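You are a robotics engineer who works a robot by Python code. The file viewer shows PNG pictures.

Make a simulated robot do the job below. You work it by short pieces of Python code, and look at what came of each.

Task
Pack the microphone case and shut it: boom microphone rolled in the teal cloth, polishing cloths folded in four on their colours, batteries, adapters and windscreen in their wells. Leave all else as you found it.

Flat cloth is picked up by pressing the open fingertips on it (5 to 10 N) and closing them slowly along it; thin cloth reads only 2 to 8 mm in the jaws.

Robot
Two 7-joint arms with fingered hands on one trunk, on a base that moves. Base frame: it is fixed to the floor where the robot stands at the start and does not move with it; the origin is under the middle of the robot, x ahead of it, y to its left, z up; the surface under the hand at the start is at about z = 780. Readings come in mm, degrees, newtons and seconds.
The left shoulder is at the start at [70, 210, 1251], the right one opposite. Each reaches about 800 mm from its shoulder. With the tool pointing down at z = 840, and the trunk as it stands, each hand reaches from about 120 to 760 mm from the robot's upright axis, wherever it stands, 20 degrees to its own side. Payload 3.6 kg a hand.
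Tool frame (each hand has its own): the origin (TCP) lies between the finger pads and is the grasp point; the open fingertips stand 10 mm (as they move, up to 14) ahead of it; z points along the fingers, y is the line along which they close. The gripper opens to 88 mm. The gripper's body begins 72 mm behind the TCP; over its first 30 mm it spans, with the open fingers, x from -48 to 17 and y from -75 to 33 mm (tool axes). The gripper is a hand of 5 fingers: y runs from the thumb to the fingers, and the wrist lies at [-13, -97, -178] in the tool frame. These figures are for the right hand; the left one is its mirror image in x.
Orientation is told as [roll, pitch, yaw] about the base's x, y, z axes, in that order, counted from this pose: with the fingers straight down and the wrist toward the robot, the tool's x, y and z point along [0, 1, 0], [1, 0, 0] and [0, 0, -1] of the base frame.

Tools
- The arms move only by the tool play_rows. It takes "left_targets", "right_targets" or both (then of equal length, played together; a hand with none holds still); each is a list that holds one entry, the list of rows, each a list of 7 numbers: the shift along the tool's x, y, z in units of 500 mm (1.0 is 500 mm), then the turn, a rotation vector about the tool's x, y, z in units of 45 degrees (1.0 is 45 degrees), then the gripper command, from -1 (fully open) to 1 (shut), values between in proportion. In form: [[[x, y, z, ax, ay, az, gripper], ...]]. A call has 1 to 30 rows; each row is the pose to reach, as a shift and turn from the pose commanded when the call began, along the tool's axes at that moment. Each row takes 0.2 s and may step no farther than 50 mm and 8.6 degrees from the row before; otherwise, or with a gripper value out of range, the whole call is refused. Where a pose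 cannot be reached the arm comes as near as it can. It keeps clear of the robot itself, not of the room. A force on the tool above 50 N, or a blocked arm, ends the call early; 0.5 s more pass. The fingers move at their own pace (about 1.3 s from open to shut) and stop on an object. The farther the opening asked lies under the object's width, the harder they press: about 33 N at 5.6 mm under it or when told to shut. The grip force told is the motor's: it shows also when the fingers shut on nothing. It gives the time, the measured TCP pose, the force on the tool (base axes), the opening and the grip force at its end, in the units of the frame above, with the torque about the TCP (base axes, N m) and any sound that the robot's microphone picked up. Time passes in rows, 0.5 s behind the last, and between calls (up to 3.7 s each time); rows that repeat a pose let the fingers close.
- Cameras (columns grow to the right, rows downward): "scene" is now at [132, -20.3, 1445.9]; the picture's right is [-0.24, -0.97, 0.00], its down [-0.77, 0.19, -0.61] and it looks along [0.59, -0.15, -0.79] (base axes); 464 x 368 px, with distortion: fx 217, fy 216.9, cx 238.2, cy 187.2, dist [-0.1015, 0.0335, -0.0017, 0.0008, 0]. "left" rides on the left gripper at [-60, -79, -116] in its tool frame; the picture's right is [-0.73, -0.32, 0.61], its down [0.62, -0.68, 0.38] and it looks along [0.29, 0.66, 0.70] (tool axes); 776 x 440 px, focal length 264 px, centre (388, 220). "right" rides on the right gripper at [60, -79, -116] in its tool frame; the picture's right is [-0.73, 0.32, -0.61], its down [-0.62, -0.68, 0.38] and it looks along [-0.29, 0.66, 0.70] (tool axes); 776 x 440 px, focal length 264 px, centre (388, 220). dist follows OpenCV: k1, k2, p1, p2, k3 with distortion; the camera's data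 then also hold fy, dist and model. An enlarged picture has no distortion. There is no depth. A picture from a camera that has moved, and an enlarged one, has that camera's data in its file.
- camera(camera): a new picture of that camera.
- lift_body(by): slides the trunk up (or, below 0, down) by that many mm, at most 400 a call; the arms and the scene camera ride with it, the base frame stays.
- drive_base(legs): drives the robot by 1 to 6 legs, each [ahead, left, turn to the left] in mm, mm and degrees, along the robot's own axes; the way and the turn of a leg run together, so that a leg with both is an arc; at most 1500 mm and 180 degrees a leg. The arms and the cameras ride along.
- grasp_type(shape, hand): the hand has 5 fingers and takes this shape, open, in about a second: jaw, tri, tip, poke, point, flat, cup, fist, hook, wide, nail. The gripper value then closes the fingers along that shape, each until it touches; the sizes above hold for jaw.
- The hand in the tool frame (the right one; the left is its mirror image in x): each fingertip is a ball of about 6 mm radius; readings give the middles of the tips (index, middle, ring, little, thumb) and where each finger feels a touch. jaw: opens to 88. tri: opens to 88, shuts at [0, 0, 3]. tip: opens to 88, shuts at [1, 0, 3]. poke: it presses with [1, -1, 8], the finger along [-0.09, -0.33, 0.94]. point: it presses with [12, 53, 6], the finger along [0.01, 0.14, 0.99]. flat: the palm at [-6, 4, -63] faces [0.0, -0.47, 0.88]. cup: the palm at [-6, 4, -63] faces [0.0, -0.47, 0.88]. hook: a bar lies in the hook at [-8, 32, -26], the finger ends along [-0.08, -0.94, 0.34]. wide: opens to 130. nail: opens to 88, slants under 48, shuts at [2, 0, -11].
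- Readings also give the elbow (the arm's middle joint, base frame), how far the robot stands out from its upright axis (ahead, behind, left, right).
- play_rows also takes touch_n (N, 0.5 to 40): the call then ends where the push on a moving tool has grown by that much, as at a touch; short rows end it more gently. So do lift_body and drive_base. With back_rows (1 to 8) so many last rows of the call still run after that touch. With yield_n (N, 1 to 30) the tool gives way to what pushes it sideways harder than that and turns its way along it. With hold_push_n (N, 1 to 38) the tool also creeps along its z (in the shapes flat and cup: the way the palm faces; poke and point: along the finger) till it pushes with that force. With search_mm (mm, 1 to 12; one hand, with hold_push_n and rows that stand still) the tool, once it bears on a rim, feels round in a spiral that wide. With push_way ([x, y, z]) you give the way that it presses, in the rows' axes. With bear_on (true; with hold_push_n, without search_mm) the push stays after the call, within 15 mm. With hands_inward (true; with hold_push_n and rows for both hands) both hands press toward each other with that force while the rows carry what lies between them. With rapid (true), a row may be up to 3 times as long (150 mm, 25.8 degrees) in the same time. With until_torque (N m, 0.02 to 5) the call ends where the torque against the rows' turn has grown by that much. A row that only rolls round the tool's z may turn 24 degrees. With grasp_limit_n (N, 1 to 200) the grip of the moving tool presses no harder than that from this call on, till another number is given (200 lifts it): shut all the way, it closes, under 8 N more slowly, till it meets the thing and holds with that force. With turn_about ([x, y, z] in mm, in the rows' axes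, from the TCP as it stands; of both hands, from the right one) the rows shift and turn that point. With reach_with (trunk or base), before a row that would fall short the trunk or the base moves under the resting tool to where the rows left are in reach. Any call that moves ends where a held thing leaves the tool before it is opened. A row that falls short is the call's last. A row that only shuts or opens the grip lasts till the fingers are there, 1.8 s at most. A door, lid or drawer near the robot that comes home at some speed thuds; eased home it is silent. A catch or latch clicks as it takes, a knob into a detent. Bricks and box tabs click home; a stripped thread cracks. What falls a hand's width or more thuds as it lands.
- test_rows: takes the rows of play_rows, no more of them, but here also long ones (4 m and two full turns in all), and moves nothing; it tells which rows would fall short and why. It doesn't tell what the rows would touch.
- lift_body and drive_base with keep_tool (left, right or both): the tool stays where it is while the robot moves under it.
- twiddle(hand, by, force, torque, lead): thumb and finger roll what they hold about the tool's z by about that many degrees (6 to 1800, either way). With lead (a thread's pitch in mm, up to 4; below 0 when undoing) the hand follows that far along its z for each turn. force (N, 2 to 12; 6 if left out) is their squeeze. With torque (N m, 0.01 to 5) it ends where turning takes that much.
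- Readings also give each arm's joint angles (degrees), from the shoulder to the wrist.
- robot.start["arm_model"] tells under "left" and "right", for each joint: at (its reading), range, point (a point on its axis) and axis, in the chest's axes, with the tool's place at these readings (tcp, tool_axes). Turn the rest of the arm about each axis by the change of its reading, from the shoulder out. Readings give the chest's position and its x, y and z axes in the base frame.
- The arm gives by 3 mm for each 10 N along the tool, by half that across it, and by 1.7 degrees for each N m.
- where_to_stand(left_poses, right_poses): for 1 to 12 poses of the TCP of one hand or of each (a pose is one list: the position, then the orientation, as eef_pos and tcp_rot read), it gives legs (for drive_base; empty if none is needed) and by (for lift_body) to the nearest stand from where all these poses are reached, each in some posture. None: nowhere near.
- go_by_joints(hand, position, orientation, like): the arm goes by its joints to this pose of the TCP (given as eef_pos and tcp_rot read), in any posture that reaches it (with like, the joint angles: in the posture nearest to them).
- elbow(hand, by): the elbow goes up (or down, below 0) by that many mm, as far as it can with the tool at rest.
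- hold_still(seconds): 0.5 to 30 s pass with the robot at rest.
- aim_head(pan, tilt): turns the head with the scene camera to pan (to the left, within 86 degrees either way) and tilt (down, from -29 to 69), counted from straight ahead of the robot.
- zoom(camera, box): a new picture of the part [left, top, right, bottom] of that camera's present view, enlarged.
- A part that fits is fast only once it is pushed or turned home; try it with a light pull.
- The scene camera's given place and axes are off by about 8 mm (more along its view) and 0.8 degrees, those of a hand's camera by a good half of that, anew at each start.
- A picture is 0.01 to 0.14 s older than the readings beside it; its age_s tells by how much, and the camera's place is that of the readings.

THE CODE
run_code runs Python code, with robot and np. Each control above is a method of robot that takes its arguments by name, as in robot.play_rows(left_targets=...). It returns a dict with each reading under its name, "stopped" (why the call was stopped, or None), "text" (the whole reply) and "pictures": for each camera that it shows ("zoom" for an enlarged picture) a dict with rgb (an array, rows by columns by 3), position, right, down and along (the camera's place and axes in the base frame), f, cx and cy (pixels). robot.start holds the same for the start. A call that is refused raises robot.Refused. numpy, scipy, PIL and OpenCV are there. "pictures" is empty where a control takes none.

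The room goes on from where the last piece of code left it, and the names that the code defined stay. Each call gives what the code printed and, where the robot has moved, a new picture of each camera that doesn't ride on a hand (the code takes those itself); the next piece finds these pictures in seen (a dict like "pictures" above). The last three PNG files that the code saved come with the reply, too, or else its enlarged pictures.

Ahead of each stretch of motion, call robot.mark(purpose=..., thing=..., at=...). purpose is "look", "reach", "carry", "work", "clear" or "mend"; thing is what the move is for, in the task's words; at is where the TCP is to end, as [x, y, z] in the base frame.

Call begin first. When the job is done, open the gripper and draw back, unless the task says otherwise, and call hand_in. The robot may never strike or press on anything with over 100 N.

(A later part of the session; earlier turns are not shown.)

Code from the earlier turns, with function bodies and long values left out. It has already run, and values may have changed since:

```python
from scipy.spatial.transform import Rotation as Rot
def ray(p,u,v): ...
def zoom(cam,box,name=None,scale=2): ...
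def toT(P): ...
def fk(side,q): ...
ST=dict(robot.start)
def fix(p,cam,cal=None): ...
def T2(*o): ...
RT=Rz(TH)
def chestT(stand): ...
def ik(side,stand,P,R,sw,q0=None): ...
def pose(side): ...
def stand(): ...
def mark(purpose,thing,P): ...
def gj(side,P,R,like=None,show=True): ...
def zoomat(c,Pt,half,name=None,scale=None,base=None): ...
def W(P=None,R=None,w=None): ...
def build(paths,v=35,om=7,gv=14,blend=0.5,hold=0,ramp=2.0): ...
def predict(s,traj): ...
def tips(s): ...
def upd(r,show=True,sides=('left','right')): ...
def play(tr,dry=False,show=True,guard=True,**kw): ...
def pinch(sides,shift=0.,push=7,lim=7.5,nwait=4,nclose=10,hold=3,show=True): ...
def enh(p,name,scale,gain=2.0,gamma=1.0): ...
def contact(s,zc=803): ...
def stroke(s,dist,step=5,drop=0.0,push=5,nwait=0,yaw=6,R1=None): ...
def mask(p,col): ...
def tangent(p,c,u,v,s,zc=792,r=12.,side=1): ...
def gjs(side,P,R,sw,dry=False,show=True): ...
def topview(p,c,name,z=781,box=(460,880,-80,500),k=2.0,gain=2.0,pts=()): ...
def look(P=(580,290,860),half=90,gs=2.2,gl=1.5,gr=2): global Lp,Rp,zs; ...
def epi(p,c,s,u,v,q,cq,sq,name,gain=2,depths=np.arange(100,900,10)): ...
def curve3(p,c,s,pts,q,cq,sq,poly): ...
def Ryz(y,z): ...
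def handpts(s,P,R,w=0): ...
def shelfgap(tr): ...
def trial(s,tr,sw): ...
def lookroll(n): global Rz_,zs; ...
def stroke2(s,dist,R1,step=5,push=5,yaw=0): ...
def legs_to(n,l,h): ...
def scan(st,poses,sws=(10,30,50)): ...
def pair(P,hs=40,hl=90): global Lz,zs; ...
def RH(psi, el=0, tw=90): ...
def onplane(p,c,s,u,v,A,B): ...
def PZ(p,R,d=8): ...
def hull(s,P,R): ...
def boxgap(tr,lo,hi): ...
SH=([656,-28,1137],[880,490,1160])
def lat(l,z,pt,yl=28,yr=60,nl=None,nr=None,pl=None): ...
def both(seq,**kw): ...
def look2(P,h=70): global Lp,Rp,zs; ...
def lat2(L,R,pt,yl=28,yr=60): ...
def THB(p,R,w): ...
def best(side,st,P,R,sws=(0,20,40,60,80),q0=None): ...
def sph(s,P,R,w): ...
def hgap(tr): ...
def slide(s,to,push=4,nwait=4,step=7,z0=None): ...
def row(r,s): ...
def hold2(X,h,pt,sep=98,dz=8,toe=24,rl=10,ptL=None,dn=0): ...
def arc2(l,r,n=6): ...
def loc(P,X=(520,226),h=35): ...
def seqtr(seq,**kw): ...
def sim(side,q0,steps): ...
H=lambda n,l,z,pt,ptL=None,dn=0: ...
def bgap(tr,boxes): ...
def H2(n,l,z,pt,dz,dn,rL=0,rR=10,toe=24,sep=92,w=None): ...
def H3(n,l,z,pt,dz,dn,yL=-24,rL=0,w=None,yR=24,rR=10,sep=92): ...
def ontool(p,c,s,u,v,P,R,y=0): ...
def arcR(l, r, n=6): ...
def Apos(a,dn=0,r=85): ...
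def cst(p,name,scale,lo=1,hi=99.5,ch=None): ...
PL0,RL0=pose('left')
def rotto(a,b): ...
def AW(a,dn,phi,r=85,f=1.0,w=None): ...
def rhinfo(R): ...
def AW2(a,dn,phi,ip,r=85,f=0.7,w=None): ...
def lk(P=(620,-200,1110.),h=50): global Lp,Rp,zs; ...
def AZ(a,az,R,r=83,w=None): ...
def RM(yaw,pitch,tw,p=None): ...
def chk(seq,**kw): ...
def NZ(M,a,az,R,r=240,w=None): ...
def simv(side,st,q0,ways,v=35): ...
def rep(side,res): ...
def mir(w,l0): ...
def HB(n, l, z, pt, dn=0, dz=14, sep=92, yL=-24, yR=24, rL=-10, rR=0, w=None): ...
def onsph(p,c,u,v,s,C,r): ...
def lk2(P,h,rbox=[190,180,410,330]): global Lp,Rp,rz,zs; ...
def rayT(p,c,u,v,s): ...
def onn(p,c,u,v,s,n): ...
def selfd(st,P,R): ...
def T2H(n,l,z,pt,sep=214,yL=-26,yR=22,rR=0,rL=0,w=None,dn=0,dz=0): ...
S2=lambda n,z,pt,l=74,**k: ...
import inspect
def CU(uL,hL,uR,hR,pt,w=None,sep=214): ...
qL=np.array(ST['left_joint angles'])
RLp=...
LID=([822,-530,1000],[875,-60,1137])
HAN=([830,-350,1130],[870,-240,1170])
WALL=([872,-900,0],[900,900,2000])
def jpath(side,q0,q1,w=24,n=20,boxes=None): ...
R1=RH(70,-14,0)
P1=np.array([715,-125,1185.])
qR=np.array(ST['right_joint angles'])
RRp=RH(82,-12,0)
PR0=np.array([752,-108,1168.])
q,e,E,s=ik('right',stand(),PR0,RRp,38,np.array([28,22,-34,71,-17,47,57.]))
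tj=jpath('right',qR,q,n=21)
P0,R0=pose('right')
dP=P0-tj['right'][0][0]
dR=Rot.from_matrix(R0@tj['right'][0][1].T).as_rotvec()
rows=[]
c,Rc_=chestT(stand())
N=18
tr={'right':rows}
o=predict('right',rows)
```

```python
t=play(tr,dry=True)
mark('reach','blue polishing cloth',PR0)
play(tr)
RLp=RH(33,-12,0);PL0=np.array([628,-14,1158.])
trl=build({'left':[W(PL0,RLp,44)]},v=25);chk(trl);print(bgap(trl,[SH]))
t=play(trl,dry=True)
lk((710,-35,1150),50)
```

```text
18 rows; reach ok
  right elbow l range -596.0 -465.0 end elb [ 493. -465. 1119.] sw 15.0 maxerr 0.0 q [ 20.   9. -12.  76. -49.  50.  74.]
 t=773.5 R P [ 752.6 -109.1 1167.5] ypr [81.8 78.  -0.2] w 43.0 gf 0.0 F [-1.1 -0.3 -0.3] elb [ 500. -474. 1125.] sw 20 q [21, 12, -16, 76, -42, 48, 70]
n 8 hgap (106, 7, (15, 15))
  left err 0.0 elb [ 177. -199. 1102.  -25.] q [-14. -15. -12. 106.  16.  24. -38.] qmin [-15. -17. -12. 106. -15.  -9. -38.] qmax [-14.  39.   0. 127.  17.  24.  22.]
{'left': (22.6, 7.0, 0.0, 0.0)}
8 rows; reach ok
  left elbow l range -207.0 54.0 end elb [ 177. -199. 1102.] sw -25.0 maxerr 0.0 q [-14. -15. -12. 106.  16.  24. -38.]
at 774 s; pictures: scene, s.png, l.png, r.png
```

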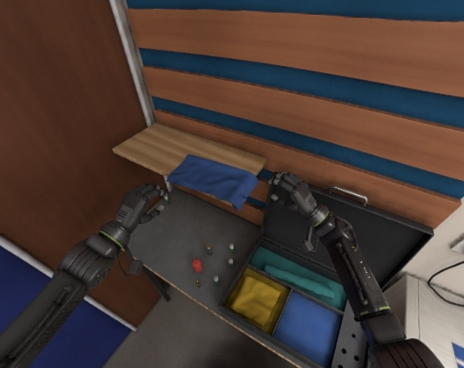

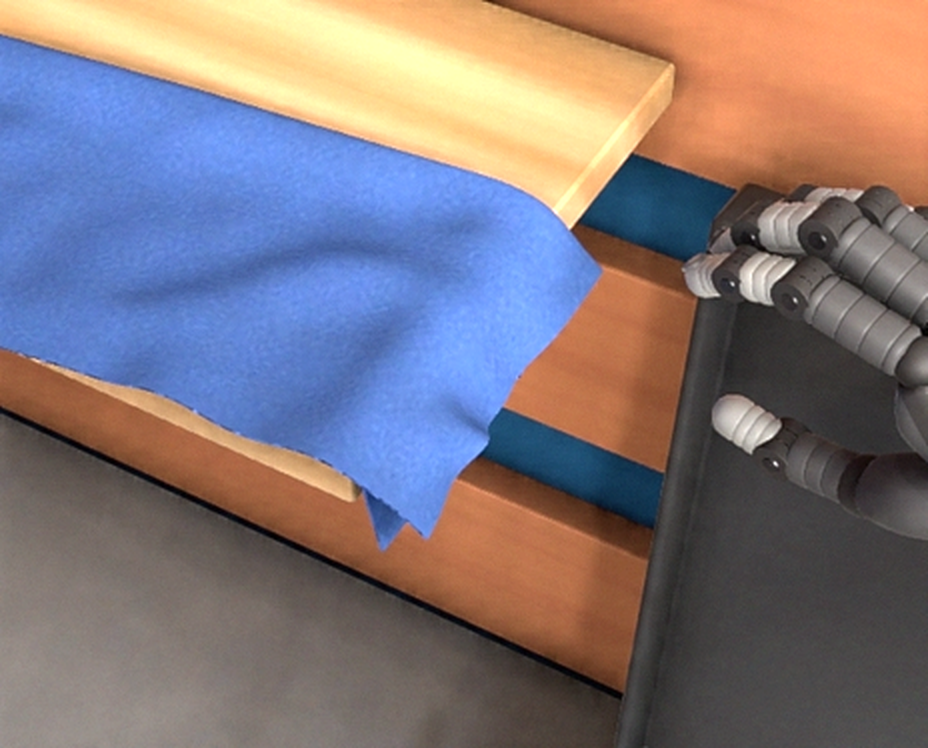

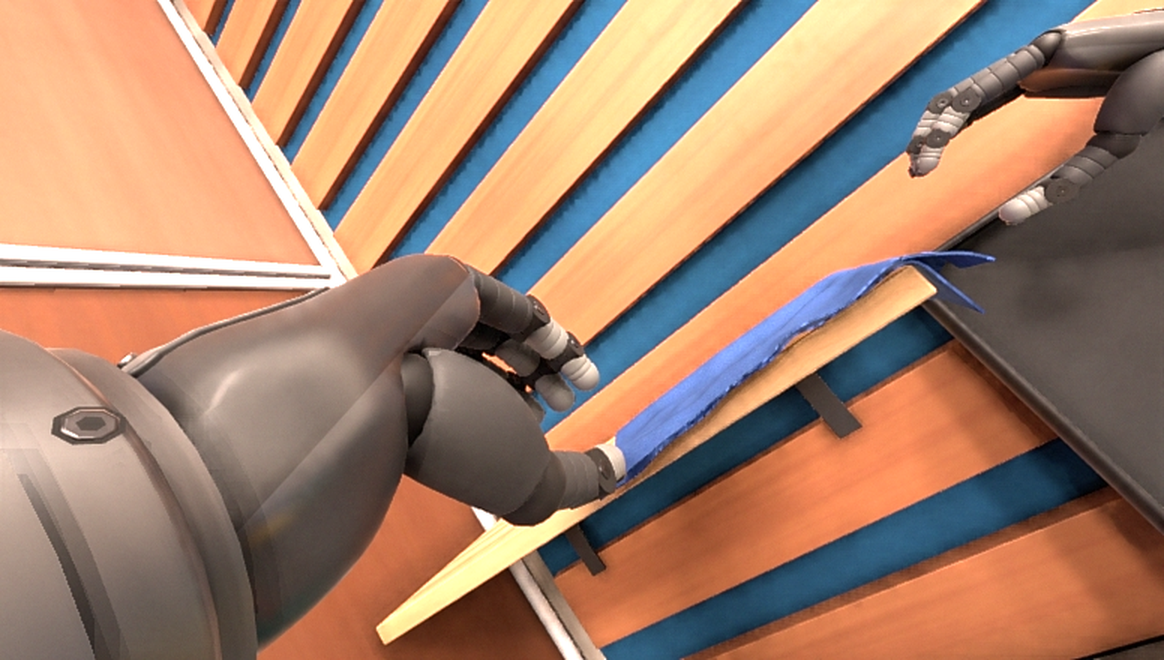

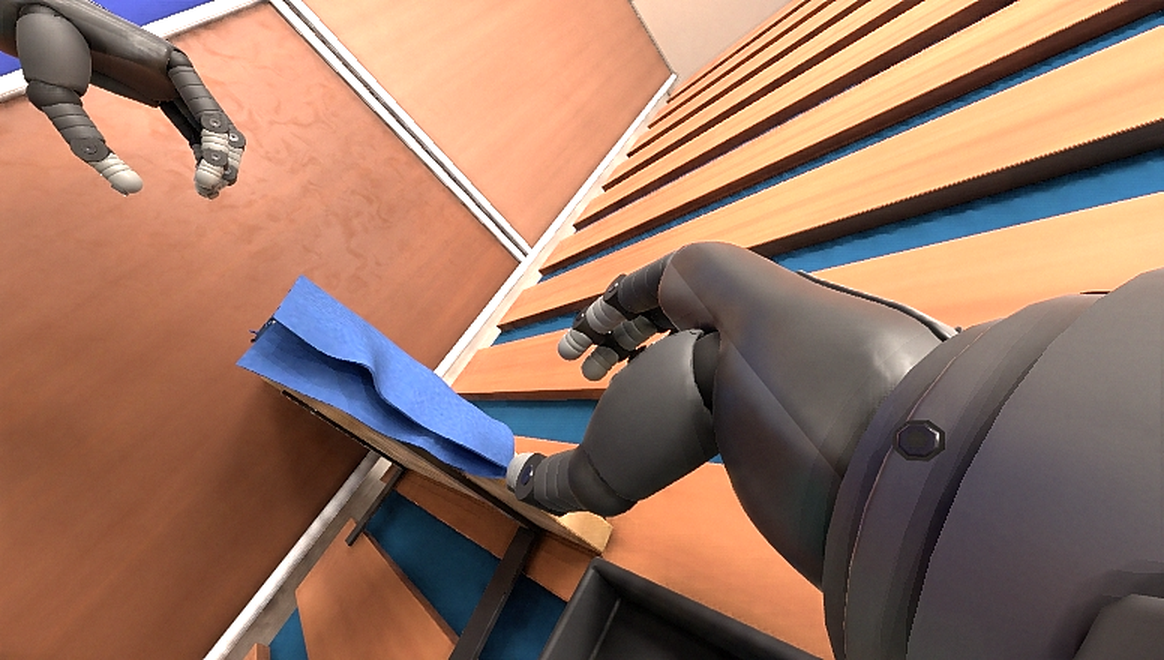

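```python
def TH_(p,R,w): return W(np.array(p,float)-R@np.array([0,-6-w/2,2.]),R,w)
ways=[TH_((632,-12,1130),RLp,44),TH_((652,-11,1128),RLp,44)]
trl=build({'left':ways},v=22,hold=1);chk(trl);print(bgap(trl,[SH]))
mark('reach','blue polishing cloth',ways[-1][0])
play(trl)
print(ST['left_fingertips'])
lk((670,-30,1150),36)
```

```text
n 11 hgap (90, 9, (15, 15))
  left err 0.0 elb [ 203. -192. 1100.  -24.] q [ -8. -16. -11. 101.  17.  24. -38.] qmin [-15. -18. -11. 101. -15.  -9. -38.] qmax [ -8.  39.  -0. 127.  18.  24.  22.]
{'left': (0.8, 9.0, 0.0, 4.0)}
 t=777.5 L P [ 655.4  -10.4 1156.5] ypr [32.9 77.8  0. ] w 43.2 gf 0.1 F [-0.8  0.2  0.3] elb [ 194.  -51. 1091.] sw 13 q [3, 10, -36, 101, 72, 46, -75]
[[-4.7, 26.4, 2.0], [8.7, 28.1, 2.8], [22.6, 29.6, 0.3], [35.1, 30.4, -9.9], [0.6, -28.7, 2.3]]
at 778 s; pictures: scene, s.png, l.png, r.png
```

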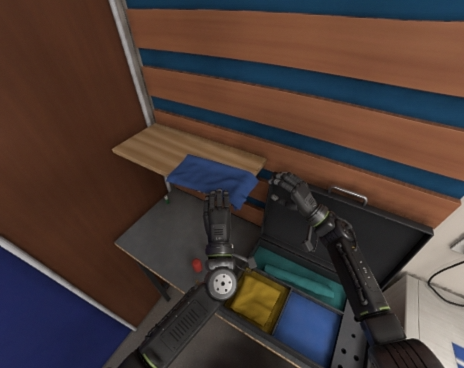

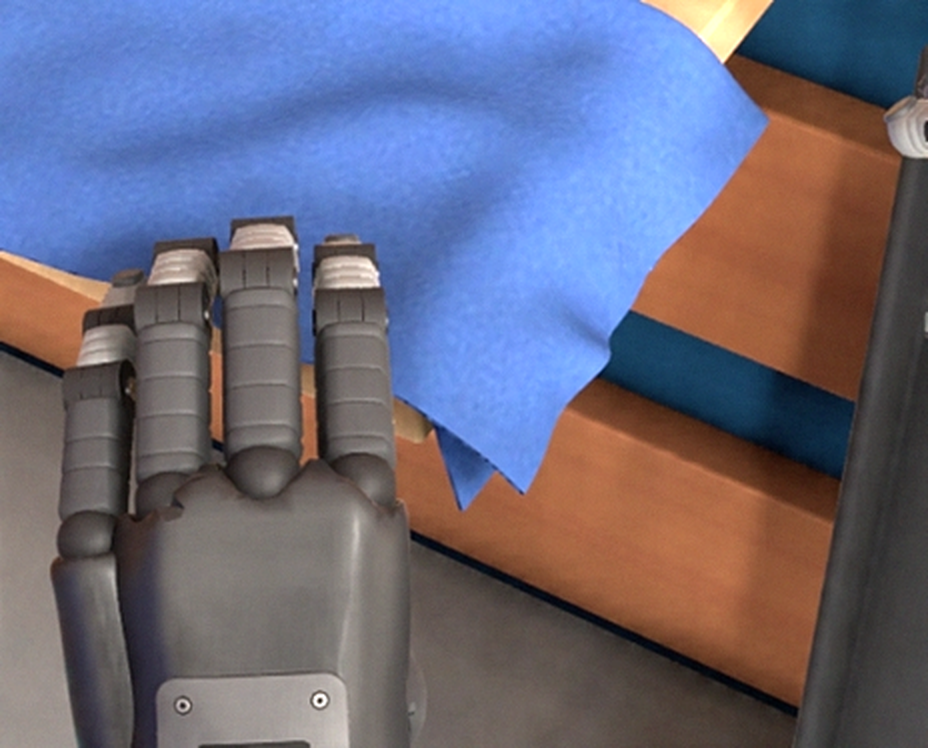

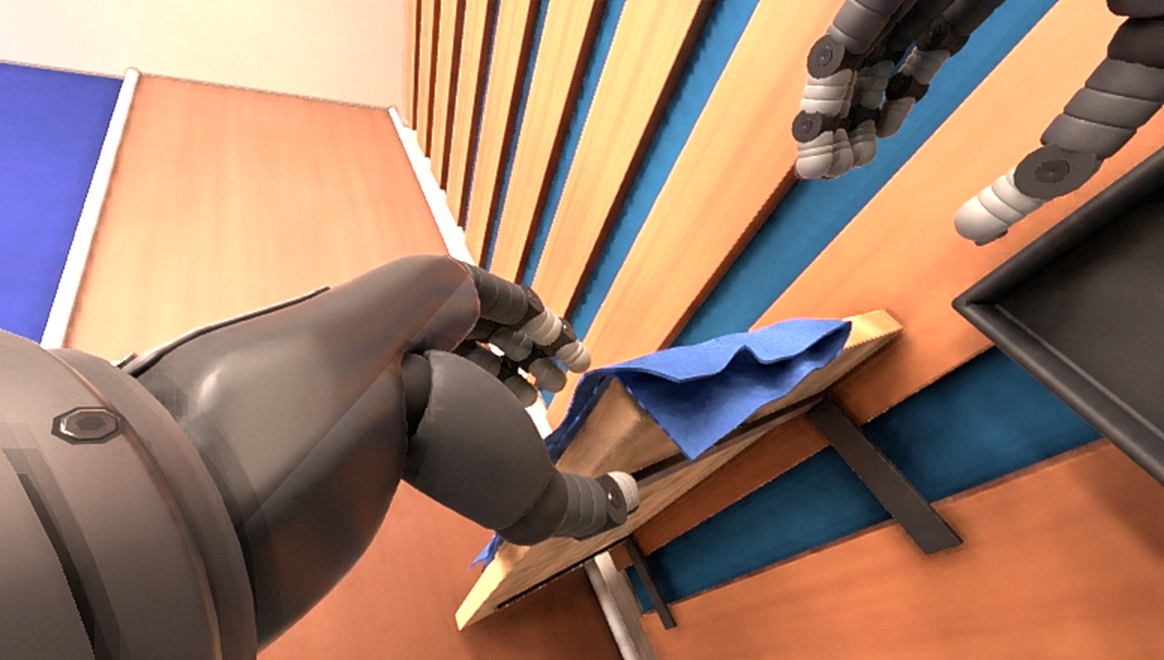

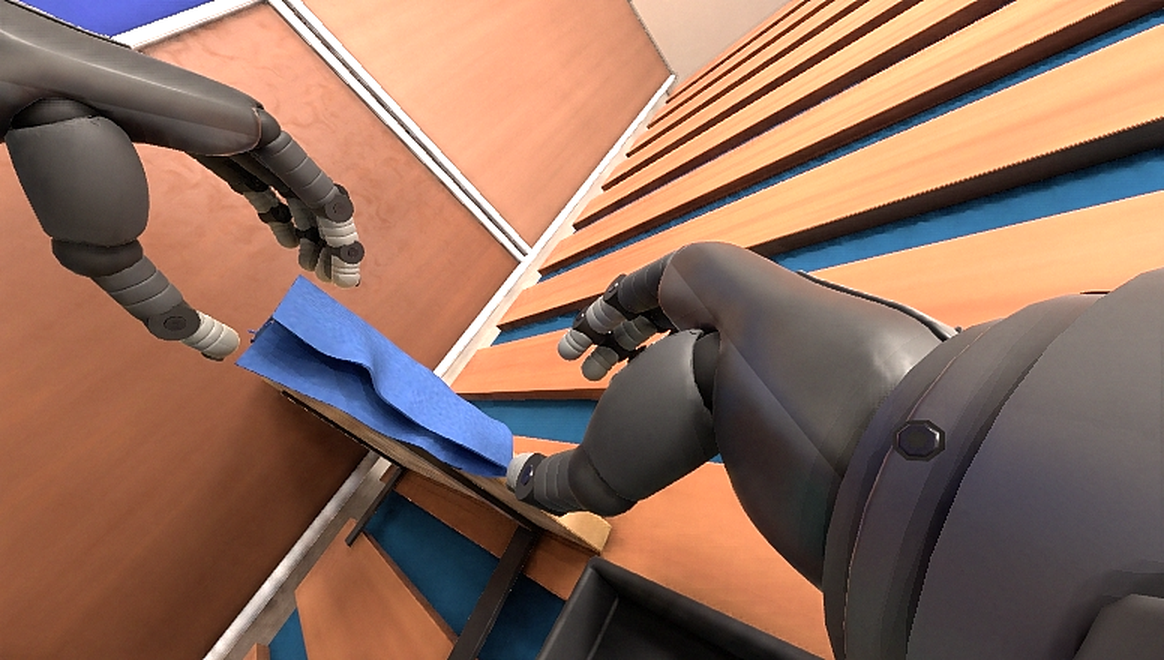

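```python
ways=[TH_((673,-14,1128),RLp,44),TH_((675,-28,1129),RLp,44),TH_((675,-38,1134),RLp,42),TH_((675,-46,1144),RLp,34),TH_((675,-49,1152),RLp,22)]
trl=build({'left':ways},v=7,gv=6,hold=1);chk(trl)
mark('reach','blue polishing cloth',ways[-1][0])
play(trl)
print(ST['left_fingertips'])
zs=zoomat('scene',np.array((680,-40,1155.)),36);enh(zs,'s.png',2,2.4)
lz=zoom('left',[330,190,560,330]);enh(lz,'l.png',1.5,2.0)
rz=zoom('right',[130,150,360,330]);enh(rz,'r.png',1.5,2.0)
```

```text
n 14 hgap (47, 12, (15, 15))
  left err 0.0 elb [ 221.  -82. 1091.    8.] q [  5.   4. -38.  99.  71.  46. -80.] qmin [  3.   4. -38.  96.  71.  46. -80.] qmax [  6.  10. -35. 101.  72.  47. -75.]
 t=782.1 L P [ 676.3  -46.8 1167.6] ypr [32.6 78.3  0.4] w 20.3 gf 0.0 F [0.7 0.5 0.3] elb [ 218.  -79. 1088.] sw 8 q [5, 4, -38, 98, 70, 46, -79]
[[-5.4, 17.3, 3.0], [8.3, 16.8, 2.8], [23.3, 17.2, 0.4], [36.1, 19.4, -8.9], [1.0, -18.1, 3.5]]
at 782 s; pictures: scene, s.png, l.png, r.png
```

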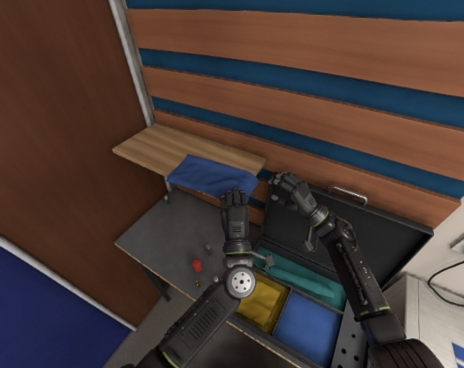

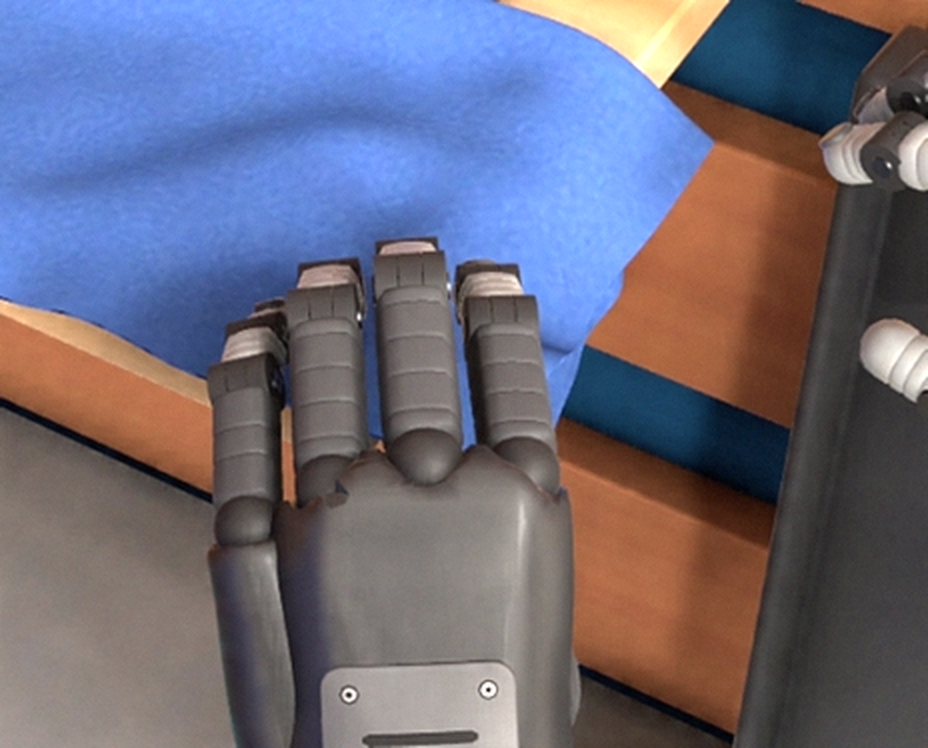

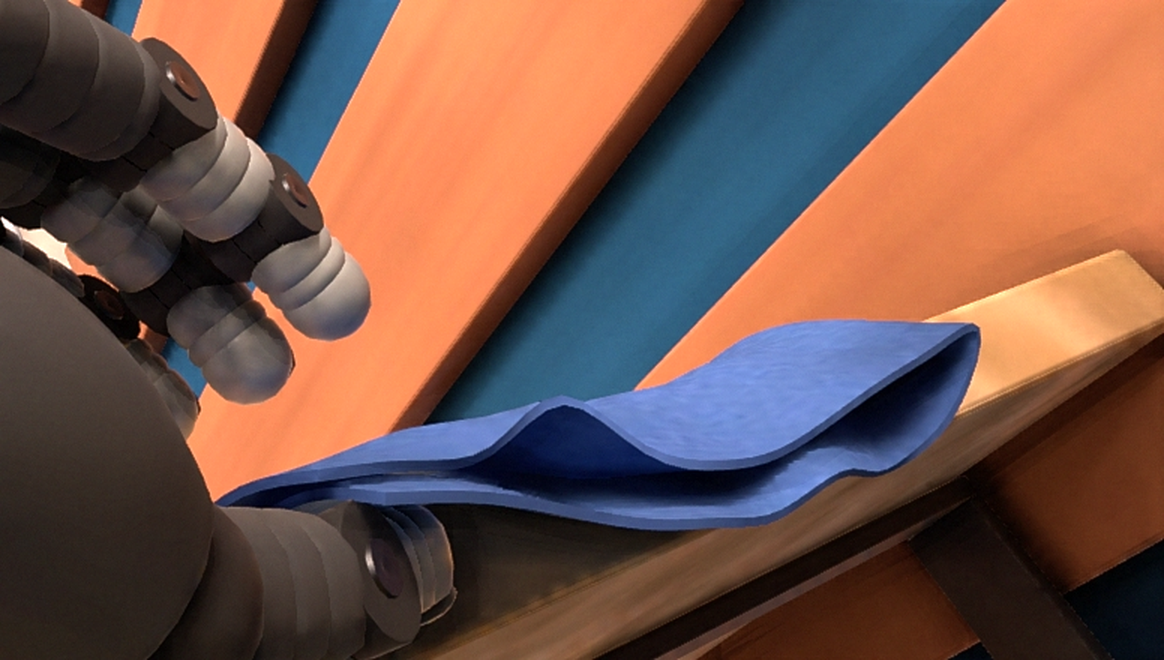

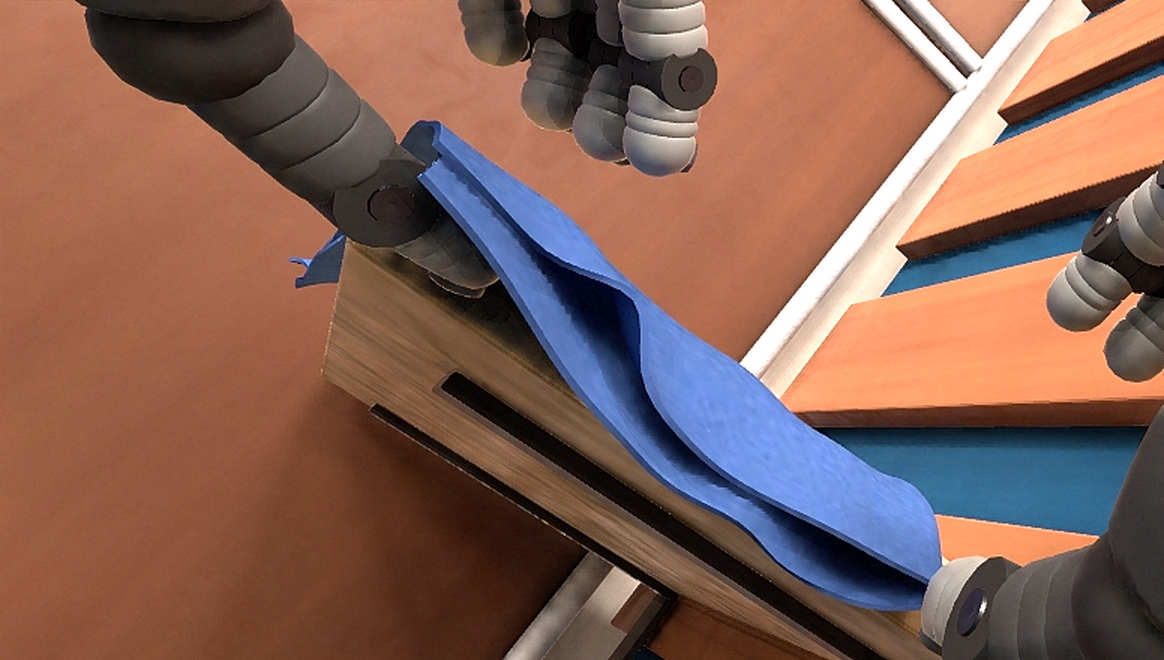

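```python
print('bump',T2((zs,'scene',2,581,347),(lz,'left',1.5,555,400),(rz,'right',1.5,633,292)))
print('F top',T2((zs,'scene',2,712,143),(lz,'left',1.5,976,326)))
print('bottom edge',curve3(lz,'left',1.5,[(330,492),(400,498),(500,505),(600,522),(700,527),(770,517),(840,473),(890,468),(940,430),(970,375)],rz,'right',1.5,[(422,178),(470,240),(520,310),(580,395),(640,460),(690,498),(740,522),(790,572),(850,600),(920,606)]).round())
print('top edge',curve3(lz,'left',1.5,[(300,482),(400,470),(470,462),(555,400),(620,435),(700,465),(770,458),(850,405),(940,345)],rz,'right',1.5,[(440,140),(490,205),(550,255),(600,277),(633,295),(643,370),(680,435),(750,490),(840,538),(925,582)]).round())
P,R=pose('left');print([ (P+R@np.array(t)).round().tolist() for t in ST['left_fingertips']])
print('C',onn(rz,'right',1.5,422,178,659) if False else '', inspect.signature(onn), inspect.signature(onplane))
```

```text
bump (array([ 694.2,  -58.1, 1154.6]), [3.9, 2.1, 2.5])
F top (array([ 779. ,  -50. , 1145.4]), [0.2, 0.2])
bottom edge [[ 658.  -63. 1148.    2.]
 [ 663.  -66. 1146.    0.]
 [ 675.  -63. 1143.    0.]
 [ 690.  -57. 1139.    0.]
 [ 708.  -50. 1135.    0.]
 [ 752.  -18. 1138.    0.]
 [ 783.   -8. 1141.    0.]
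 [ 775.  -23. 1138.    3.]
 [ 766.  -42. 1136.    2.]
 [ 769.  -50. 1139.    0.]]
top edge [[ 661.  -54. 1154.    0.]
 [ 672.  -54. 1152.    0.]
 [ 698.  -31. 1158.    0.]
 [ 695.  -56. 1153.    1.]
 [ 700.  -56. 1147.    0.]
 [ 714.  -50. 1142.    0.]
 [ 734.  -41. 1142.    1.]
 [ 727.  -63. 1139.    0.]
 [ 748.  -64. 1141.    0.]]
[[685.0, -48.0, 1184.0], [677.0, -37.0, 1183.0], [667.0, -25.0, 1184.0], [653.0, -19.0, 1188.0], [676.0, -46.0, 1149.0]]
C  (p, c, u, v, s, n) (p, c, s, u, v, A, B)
at 782 s; pictures: none, as the robot has not moved
```

```python
ways=[TH_((675,-47,1153),RLp,8),TH_((675,-47,1156),RLp,0)]
trl=build({'left':ways},v=7,gv=8,hold=2)
mark('work','blue polishing cloth',ways[-1][0])
play(trl)
ways=[TH_((758,-75,1123),RRp,48),TH_((764,-31,1122),RRp,48)]
trr=build({'right':ways},v=14,hold=1);chk(trr);print(bgap(trr,[SH,LID,HAN,WALL]))
```

```text
extra {'left_mean force': [-0.14, -0.28, 1.0], 'right_mean force': [-0.07, -0.04, -0.14]}
 t=784.4 L P [ 673.1  -47.6 1163.2] ypr [32.2 77.8  0.7] w 6.7 gf 10.1 F [0.4 0.  0.7] elb [ 216.  -80. 1091.] sw 7 q [4, 4, -38, 98, 70, 46, -79]
n 10 hgap (39, 4, (15, 15))
  right err 0.0 elb [ 523. -401. 1150.   12.] q [ 32.   1. -18.  55. -42.  51.  61.] qmin [ 21.   1. -18.  55. -42.  48.  61.] qmax [ 32.  12. -17.  75. -42.  51.  70.]
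{'right': (6.3, 8.0, 0.0, 4.0)}
at 784 s; pictures: scene
```

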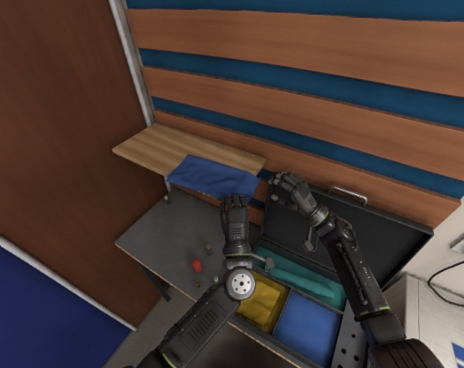

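```python
print(ST['left_fingertips'],[l for l in ST['text'].split('\n') if 'touch' in l])
zs=zoomat('scene',np.array((700,-40,1155.)),36);enh(zs,'s.png',2,2.4)
lz=zoom('left',[330,200,560,340]);enh(lz,'l.png',1.5,2.0)
rz=zoom('right',[130,150,360,330]);enh(rz,'r.png',1.5,2.0)
```

```text
[[-5.8, 8.5, 2.9], [10.2, 8.1, 3.0], [23.9, 5.2, 1.2], [35.5, 5.2, -10.8], [0.2, -4.6, 0.4]] []
at 784 s; pictures: s.png, l.png, r.png
```

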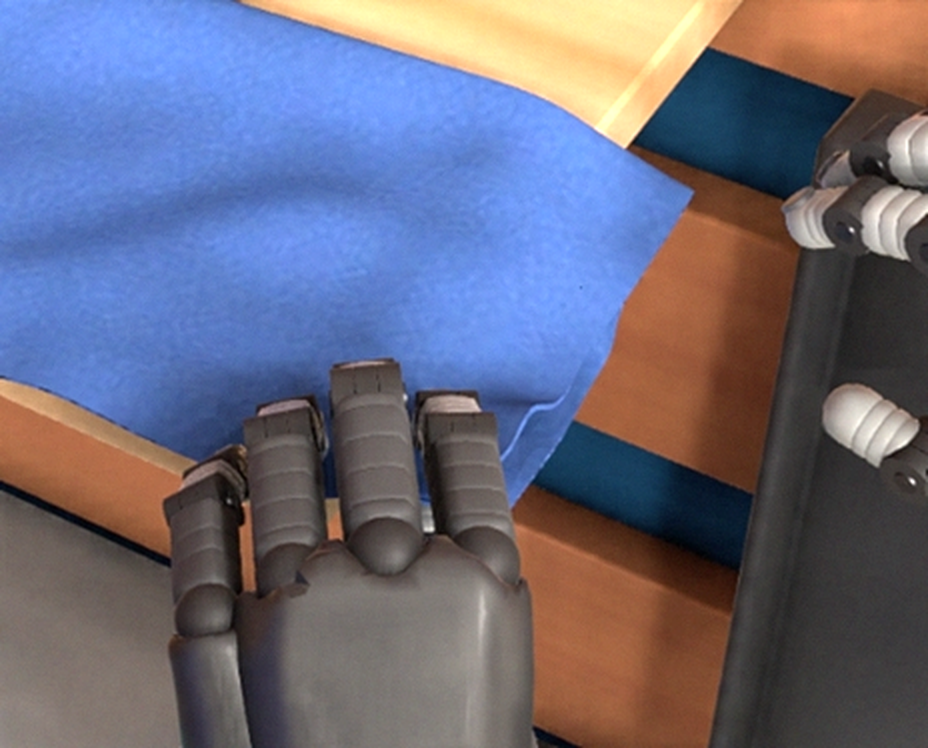

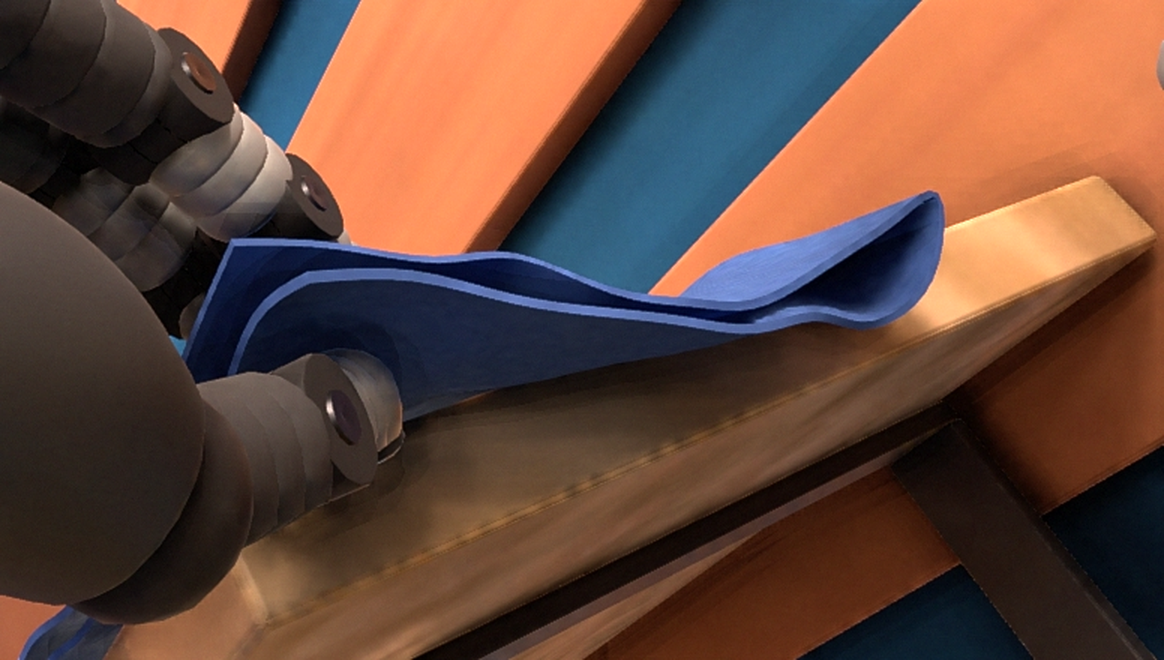

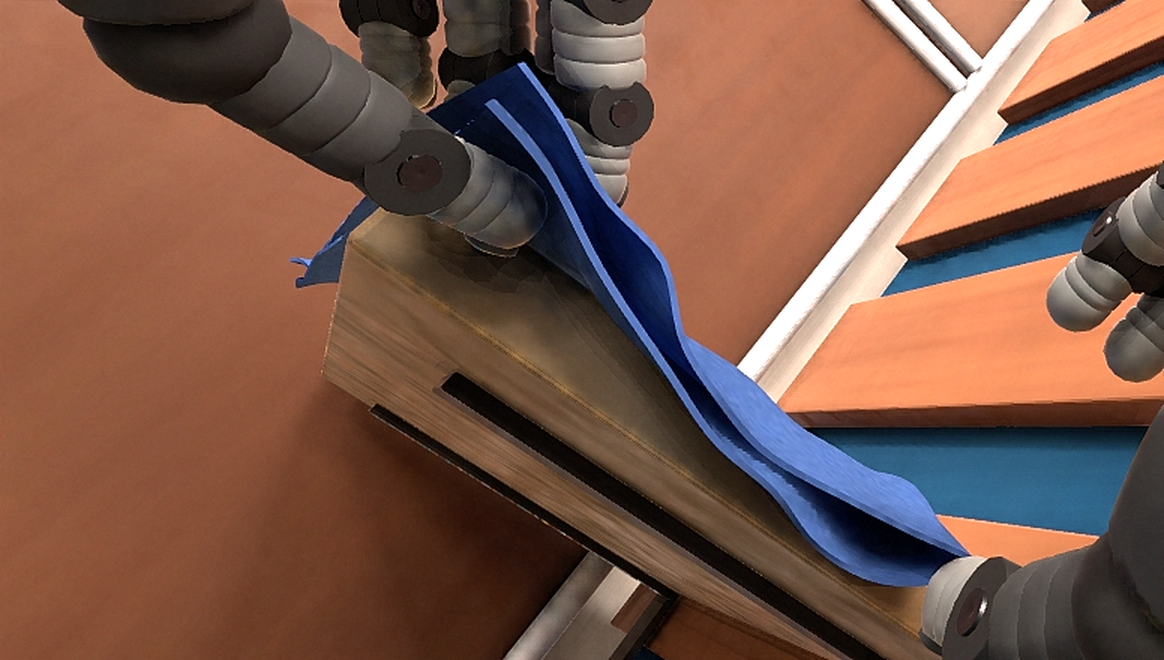

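```python
print('F top',T2((zs,'scene',2,692,193),(lz,'left',1.5,933,192)))
for l in (-48,-54):
    print(l,[onplane(lz,'left',1.5,u,v,np.array([0,l,0.]),np.array([0,1.,0])).round().tolist() if False else None for u,v in []])
def onl(p,c,s,u,v,l):
    o,d=ray(fix(p,c),u/s,v/s);o=toT(o);d=RT.T@d;return o+d*(l-o[1])/d[1]
for l in (-50,-55):
    print(l,[onl(lz,'left',1.5,u,v,l).round().tolist() for u,v in [(933,192),(938,270),(870,326),(810,316),(745,331)]],[onl(rz,'right',1.5,u,v,l).round().tolist() for u,v in [(965,553),(900,584),(840,565),(780,500),(710,430)]])
```

```text
F top (array([ 777.5,  -54.7, 1153.1]), [0.5, 0.5])
-48 []
-54 []
-50 [[784.0, -50.0, 1155.0], [771.0, -50.0, 1143.0], [750.0, -50.0, 1139.0], [741.0, -50.0, 1143.0], [728.0, -50.0, 1144.0]] [[777.0, -50.0, 1155.0], [768.0, -50.0, 1143.0], [755.0, -50.0, 1139.0], [737.0, -50.0, 1142.0], [719.0, -50.0, 1145.0]]
-55 [[776.0, -55.0, 1153.0], [764.0, -55.0, 1141.0], [743.0, -55.0, 1138.0], [734.0, -55.0, 1142.0], [722.0, -55.0, 1143.0]] [[775.0, -55.0, 1154.0], [765.0, -55.0, 1142.0], [753.0, -55.0, 1138.0], [735.0, -55.0, 1142.0], [717.0, -55.0, 1144.0]]
at 784 s; pictures: none, as the robot has not moved
```

```python
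ways=[TH_((758,-76,1126),RRp,46),TH_((764,-36,1125),RRp,46),TH_((764,-37,1136),RRp,38),TH_((764,-40,1149),RRp,24)]
trr=build({'right':ways},v=11,gv=8,hold=1,blend=0.3);chk(trr);print(bgap(trr,[SH,LID,HAN,WALL]))
print([ (p+R@np.array([0,-6-w/2,2])).round().tolist() for p,R,w in trr['right']])
mark('reach','blue polishing cloth',ways[-1][0])
play(trr)
zs=zoomat('scene',np.array((730,-40,1155.)),36);enh(zs,'s.png',2,2.4)
lz=zoom('left',[380,190,580,330]);enh(lz,'l.png',1.5,2.0)
rz=zoom('right',[200,170,430,330]);enh(rz,'r.png',1.5,2.0)
```

```text
n 14 hgap (39, 5, (15, 15))
  right err 0.0 elb [ 521. -416. 1144.   14.] q [ 30.   3. -18.  61. -43.  48.  64.] qmin [ 21.   2. -18.  57. -43.  47.  62.] qmax [ 31.  12. -17.  76. -42.  50.  70.]
{'right': (0.2, 9.0, 0.0, 4.0)}
[[753.0, -110.0, 1138.0], [754.0, -104.0, 1136.0], [755.0, -94.0, 1132.0], [757.0, -85.0, 1129.0], [758.0, -75.0, 1126.0], [760.0, -66.0, 1126.0], [761.0, -56.0, 1125.0], [763.0, -46.0, 1125.0], [764.0, -37.0, 1126.0], [764.0, -37.0, 1135.0], [764.0, -38.0, 1142.0], [764.0, -40.0, 1147.0], [764.0, -40.0, 1149.0], [764.0, -40.0, 1149.0]]
 t=787.8 R P [ 764.4  -37.1 1167.4] ypr [83.4 77.7 -1.2] w 23.4 gf 0.1 F [ 1.  -0.3  0.6] elb [ 518. -413. 1148.] sw 15 q [31, 4, -19, 61, -42, 49, 64]
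at 788 s; pictures: scene, s.png, l.png, r.png
```

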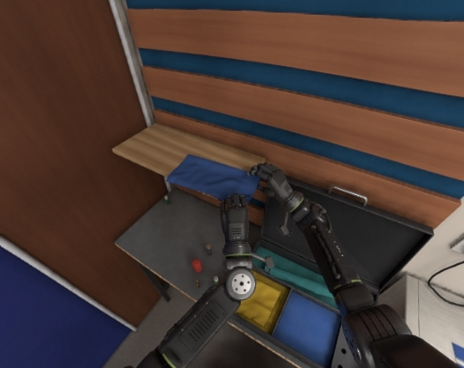

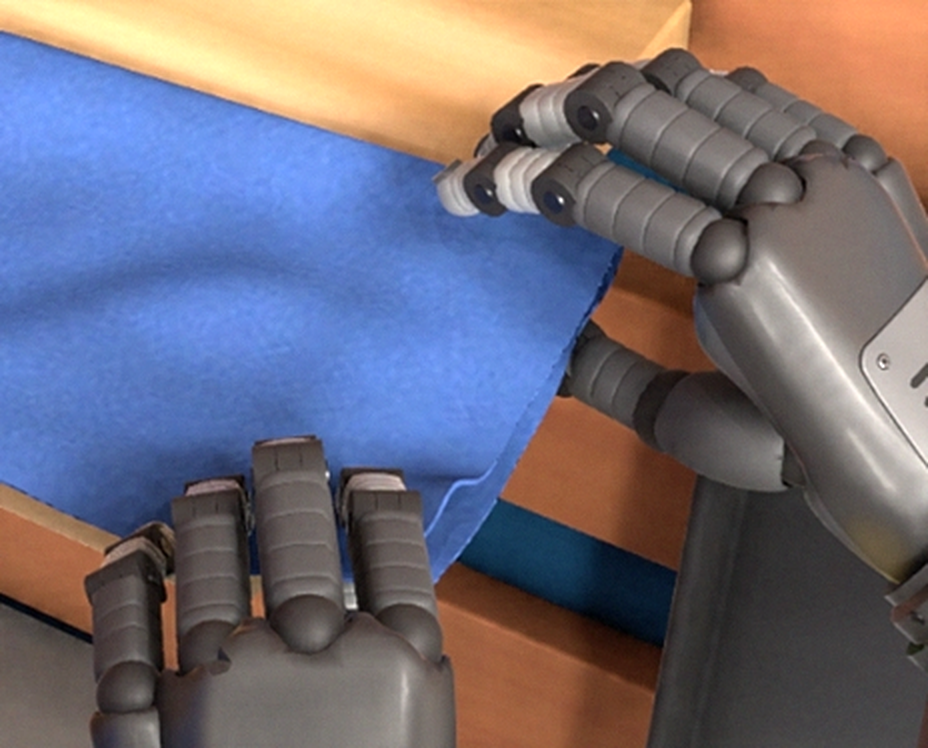

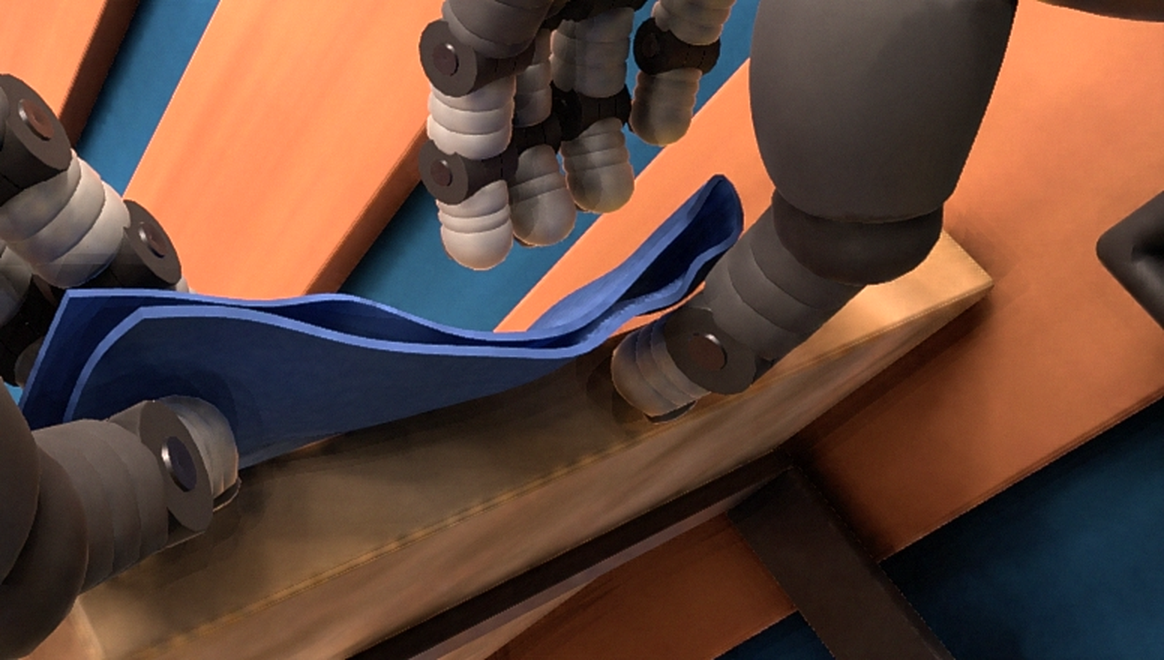

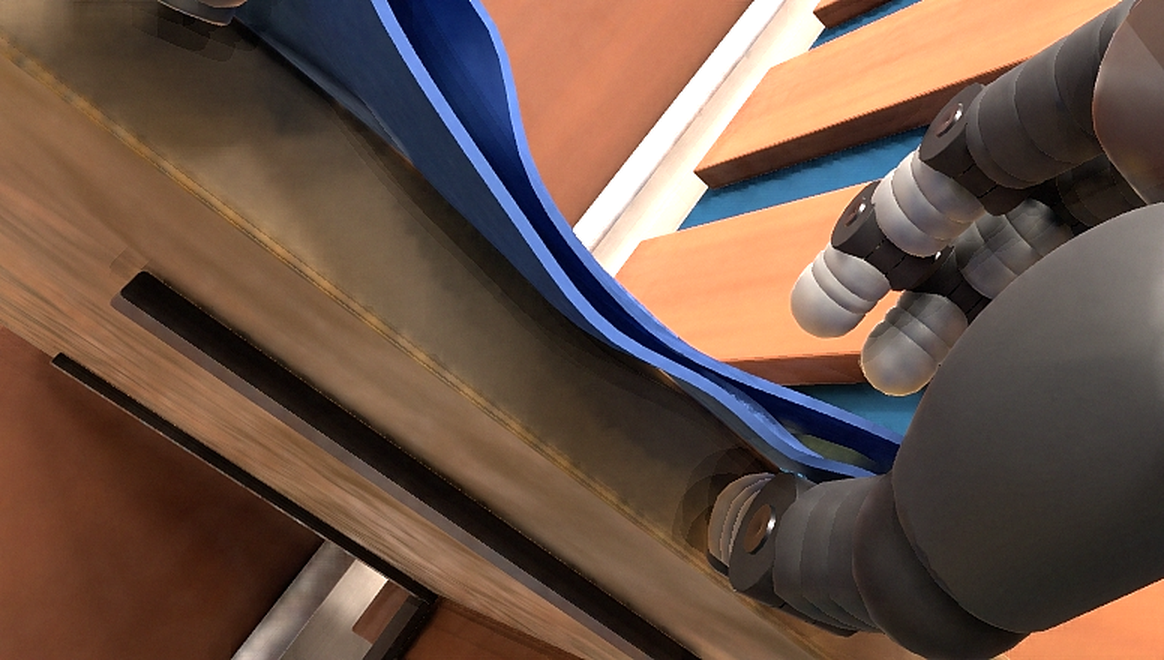

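```python
ways=[TH_((765,-41,1154),RRp,8),TH_((765,-41,1157),RRp,0)]
trr=build({'right':ways},v=7,gv=8,hold=2)
mark('work','blue polishing cloth',ways[-1][0])
play(trr)
print(ST['right_fingertips'])
zs=zoomat('scene',np.array((730,-40,1155.)),36);enh(zs,'s.png',2,2.4)
lz=zoom('left',[380,190,580,330]);enh(lz,'l.png',1.5,2.0)
rz=zoom('right',[200,170,430,330]);enh(rz,'r.png',1.5,2.0)
for s in ('left','right'):
    P,R=pose(s);t=np.array(ST[s+'_fingertips']);print(s,(P+R@((t[0]+t[1])/4+t[4]/2)).round(1))
```

```text
extra {'left_mean force': [-0.24, 0.14, 1.72], 'right_mean force': [-0.09, -0.02, 0.16]}
 t=790.7 R P [ 763.8  -41.2 1164.4] ypr [81.2 78.2  0.5] w 1.4 gf 9.6 F [-0.3 -0.5  0.4] elb [ 519. -418. 1142.] sw 15 q [30, 4, -19, 61, -42, 49, 64]
[[4.9, 6.5, 3.2], [-10.8, 5.2, 2.7], [-23.4, 0.7, 0.2], [-36.1, 2.1, -10.2], [1.5, -5.9, 2.0]]
left [ 673.9  -45.4 1164.9]
right [ 764.9  -38.9 1163.9]
at 791 s; pictures: scene, s.png, l.png, r.png
```

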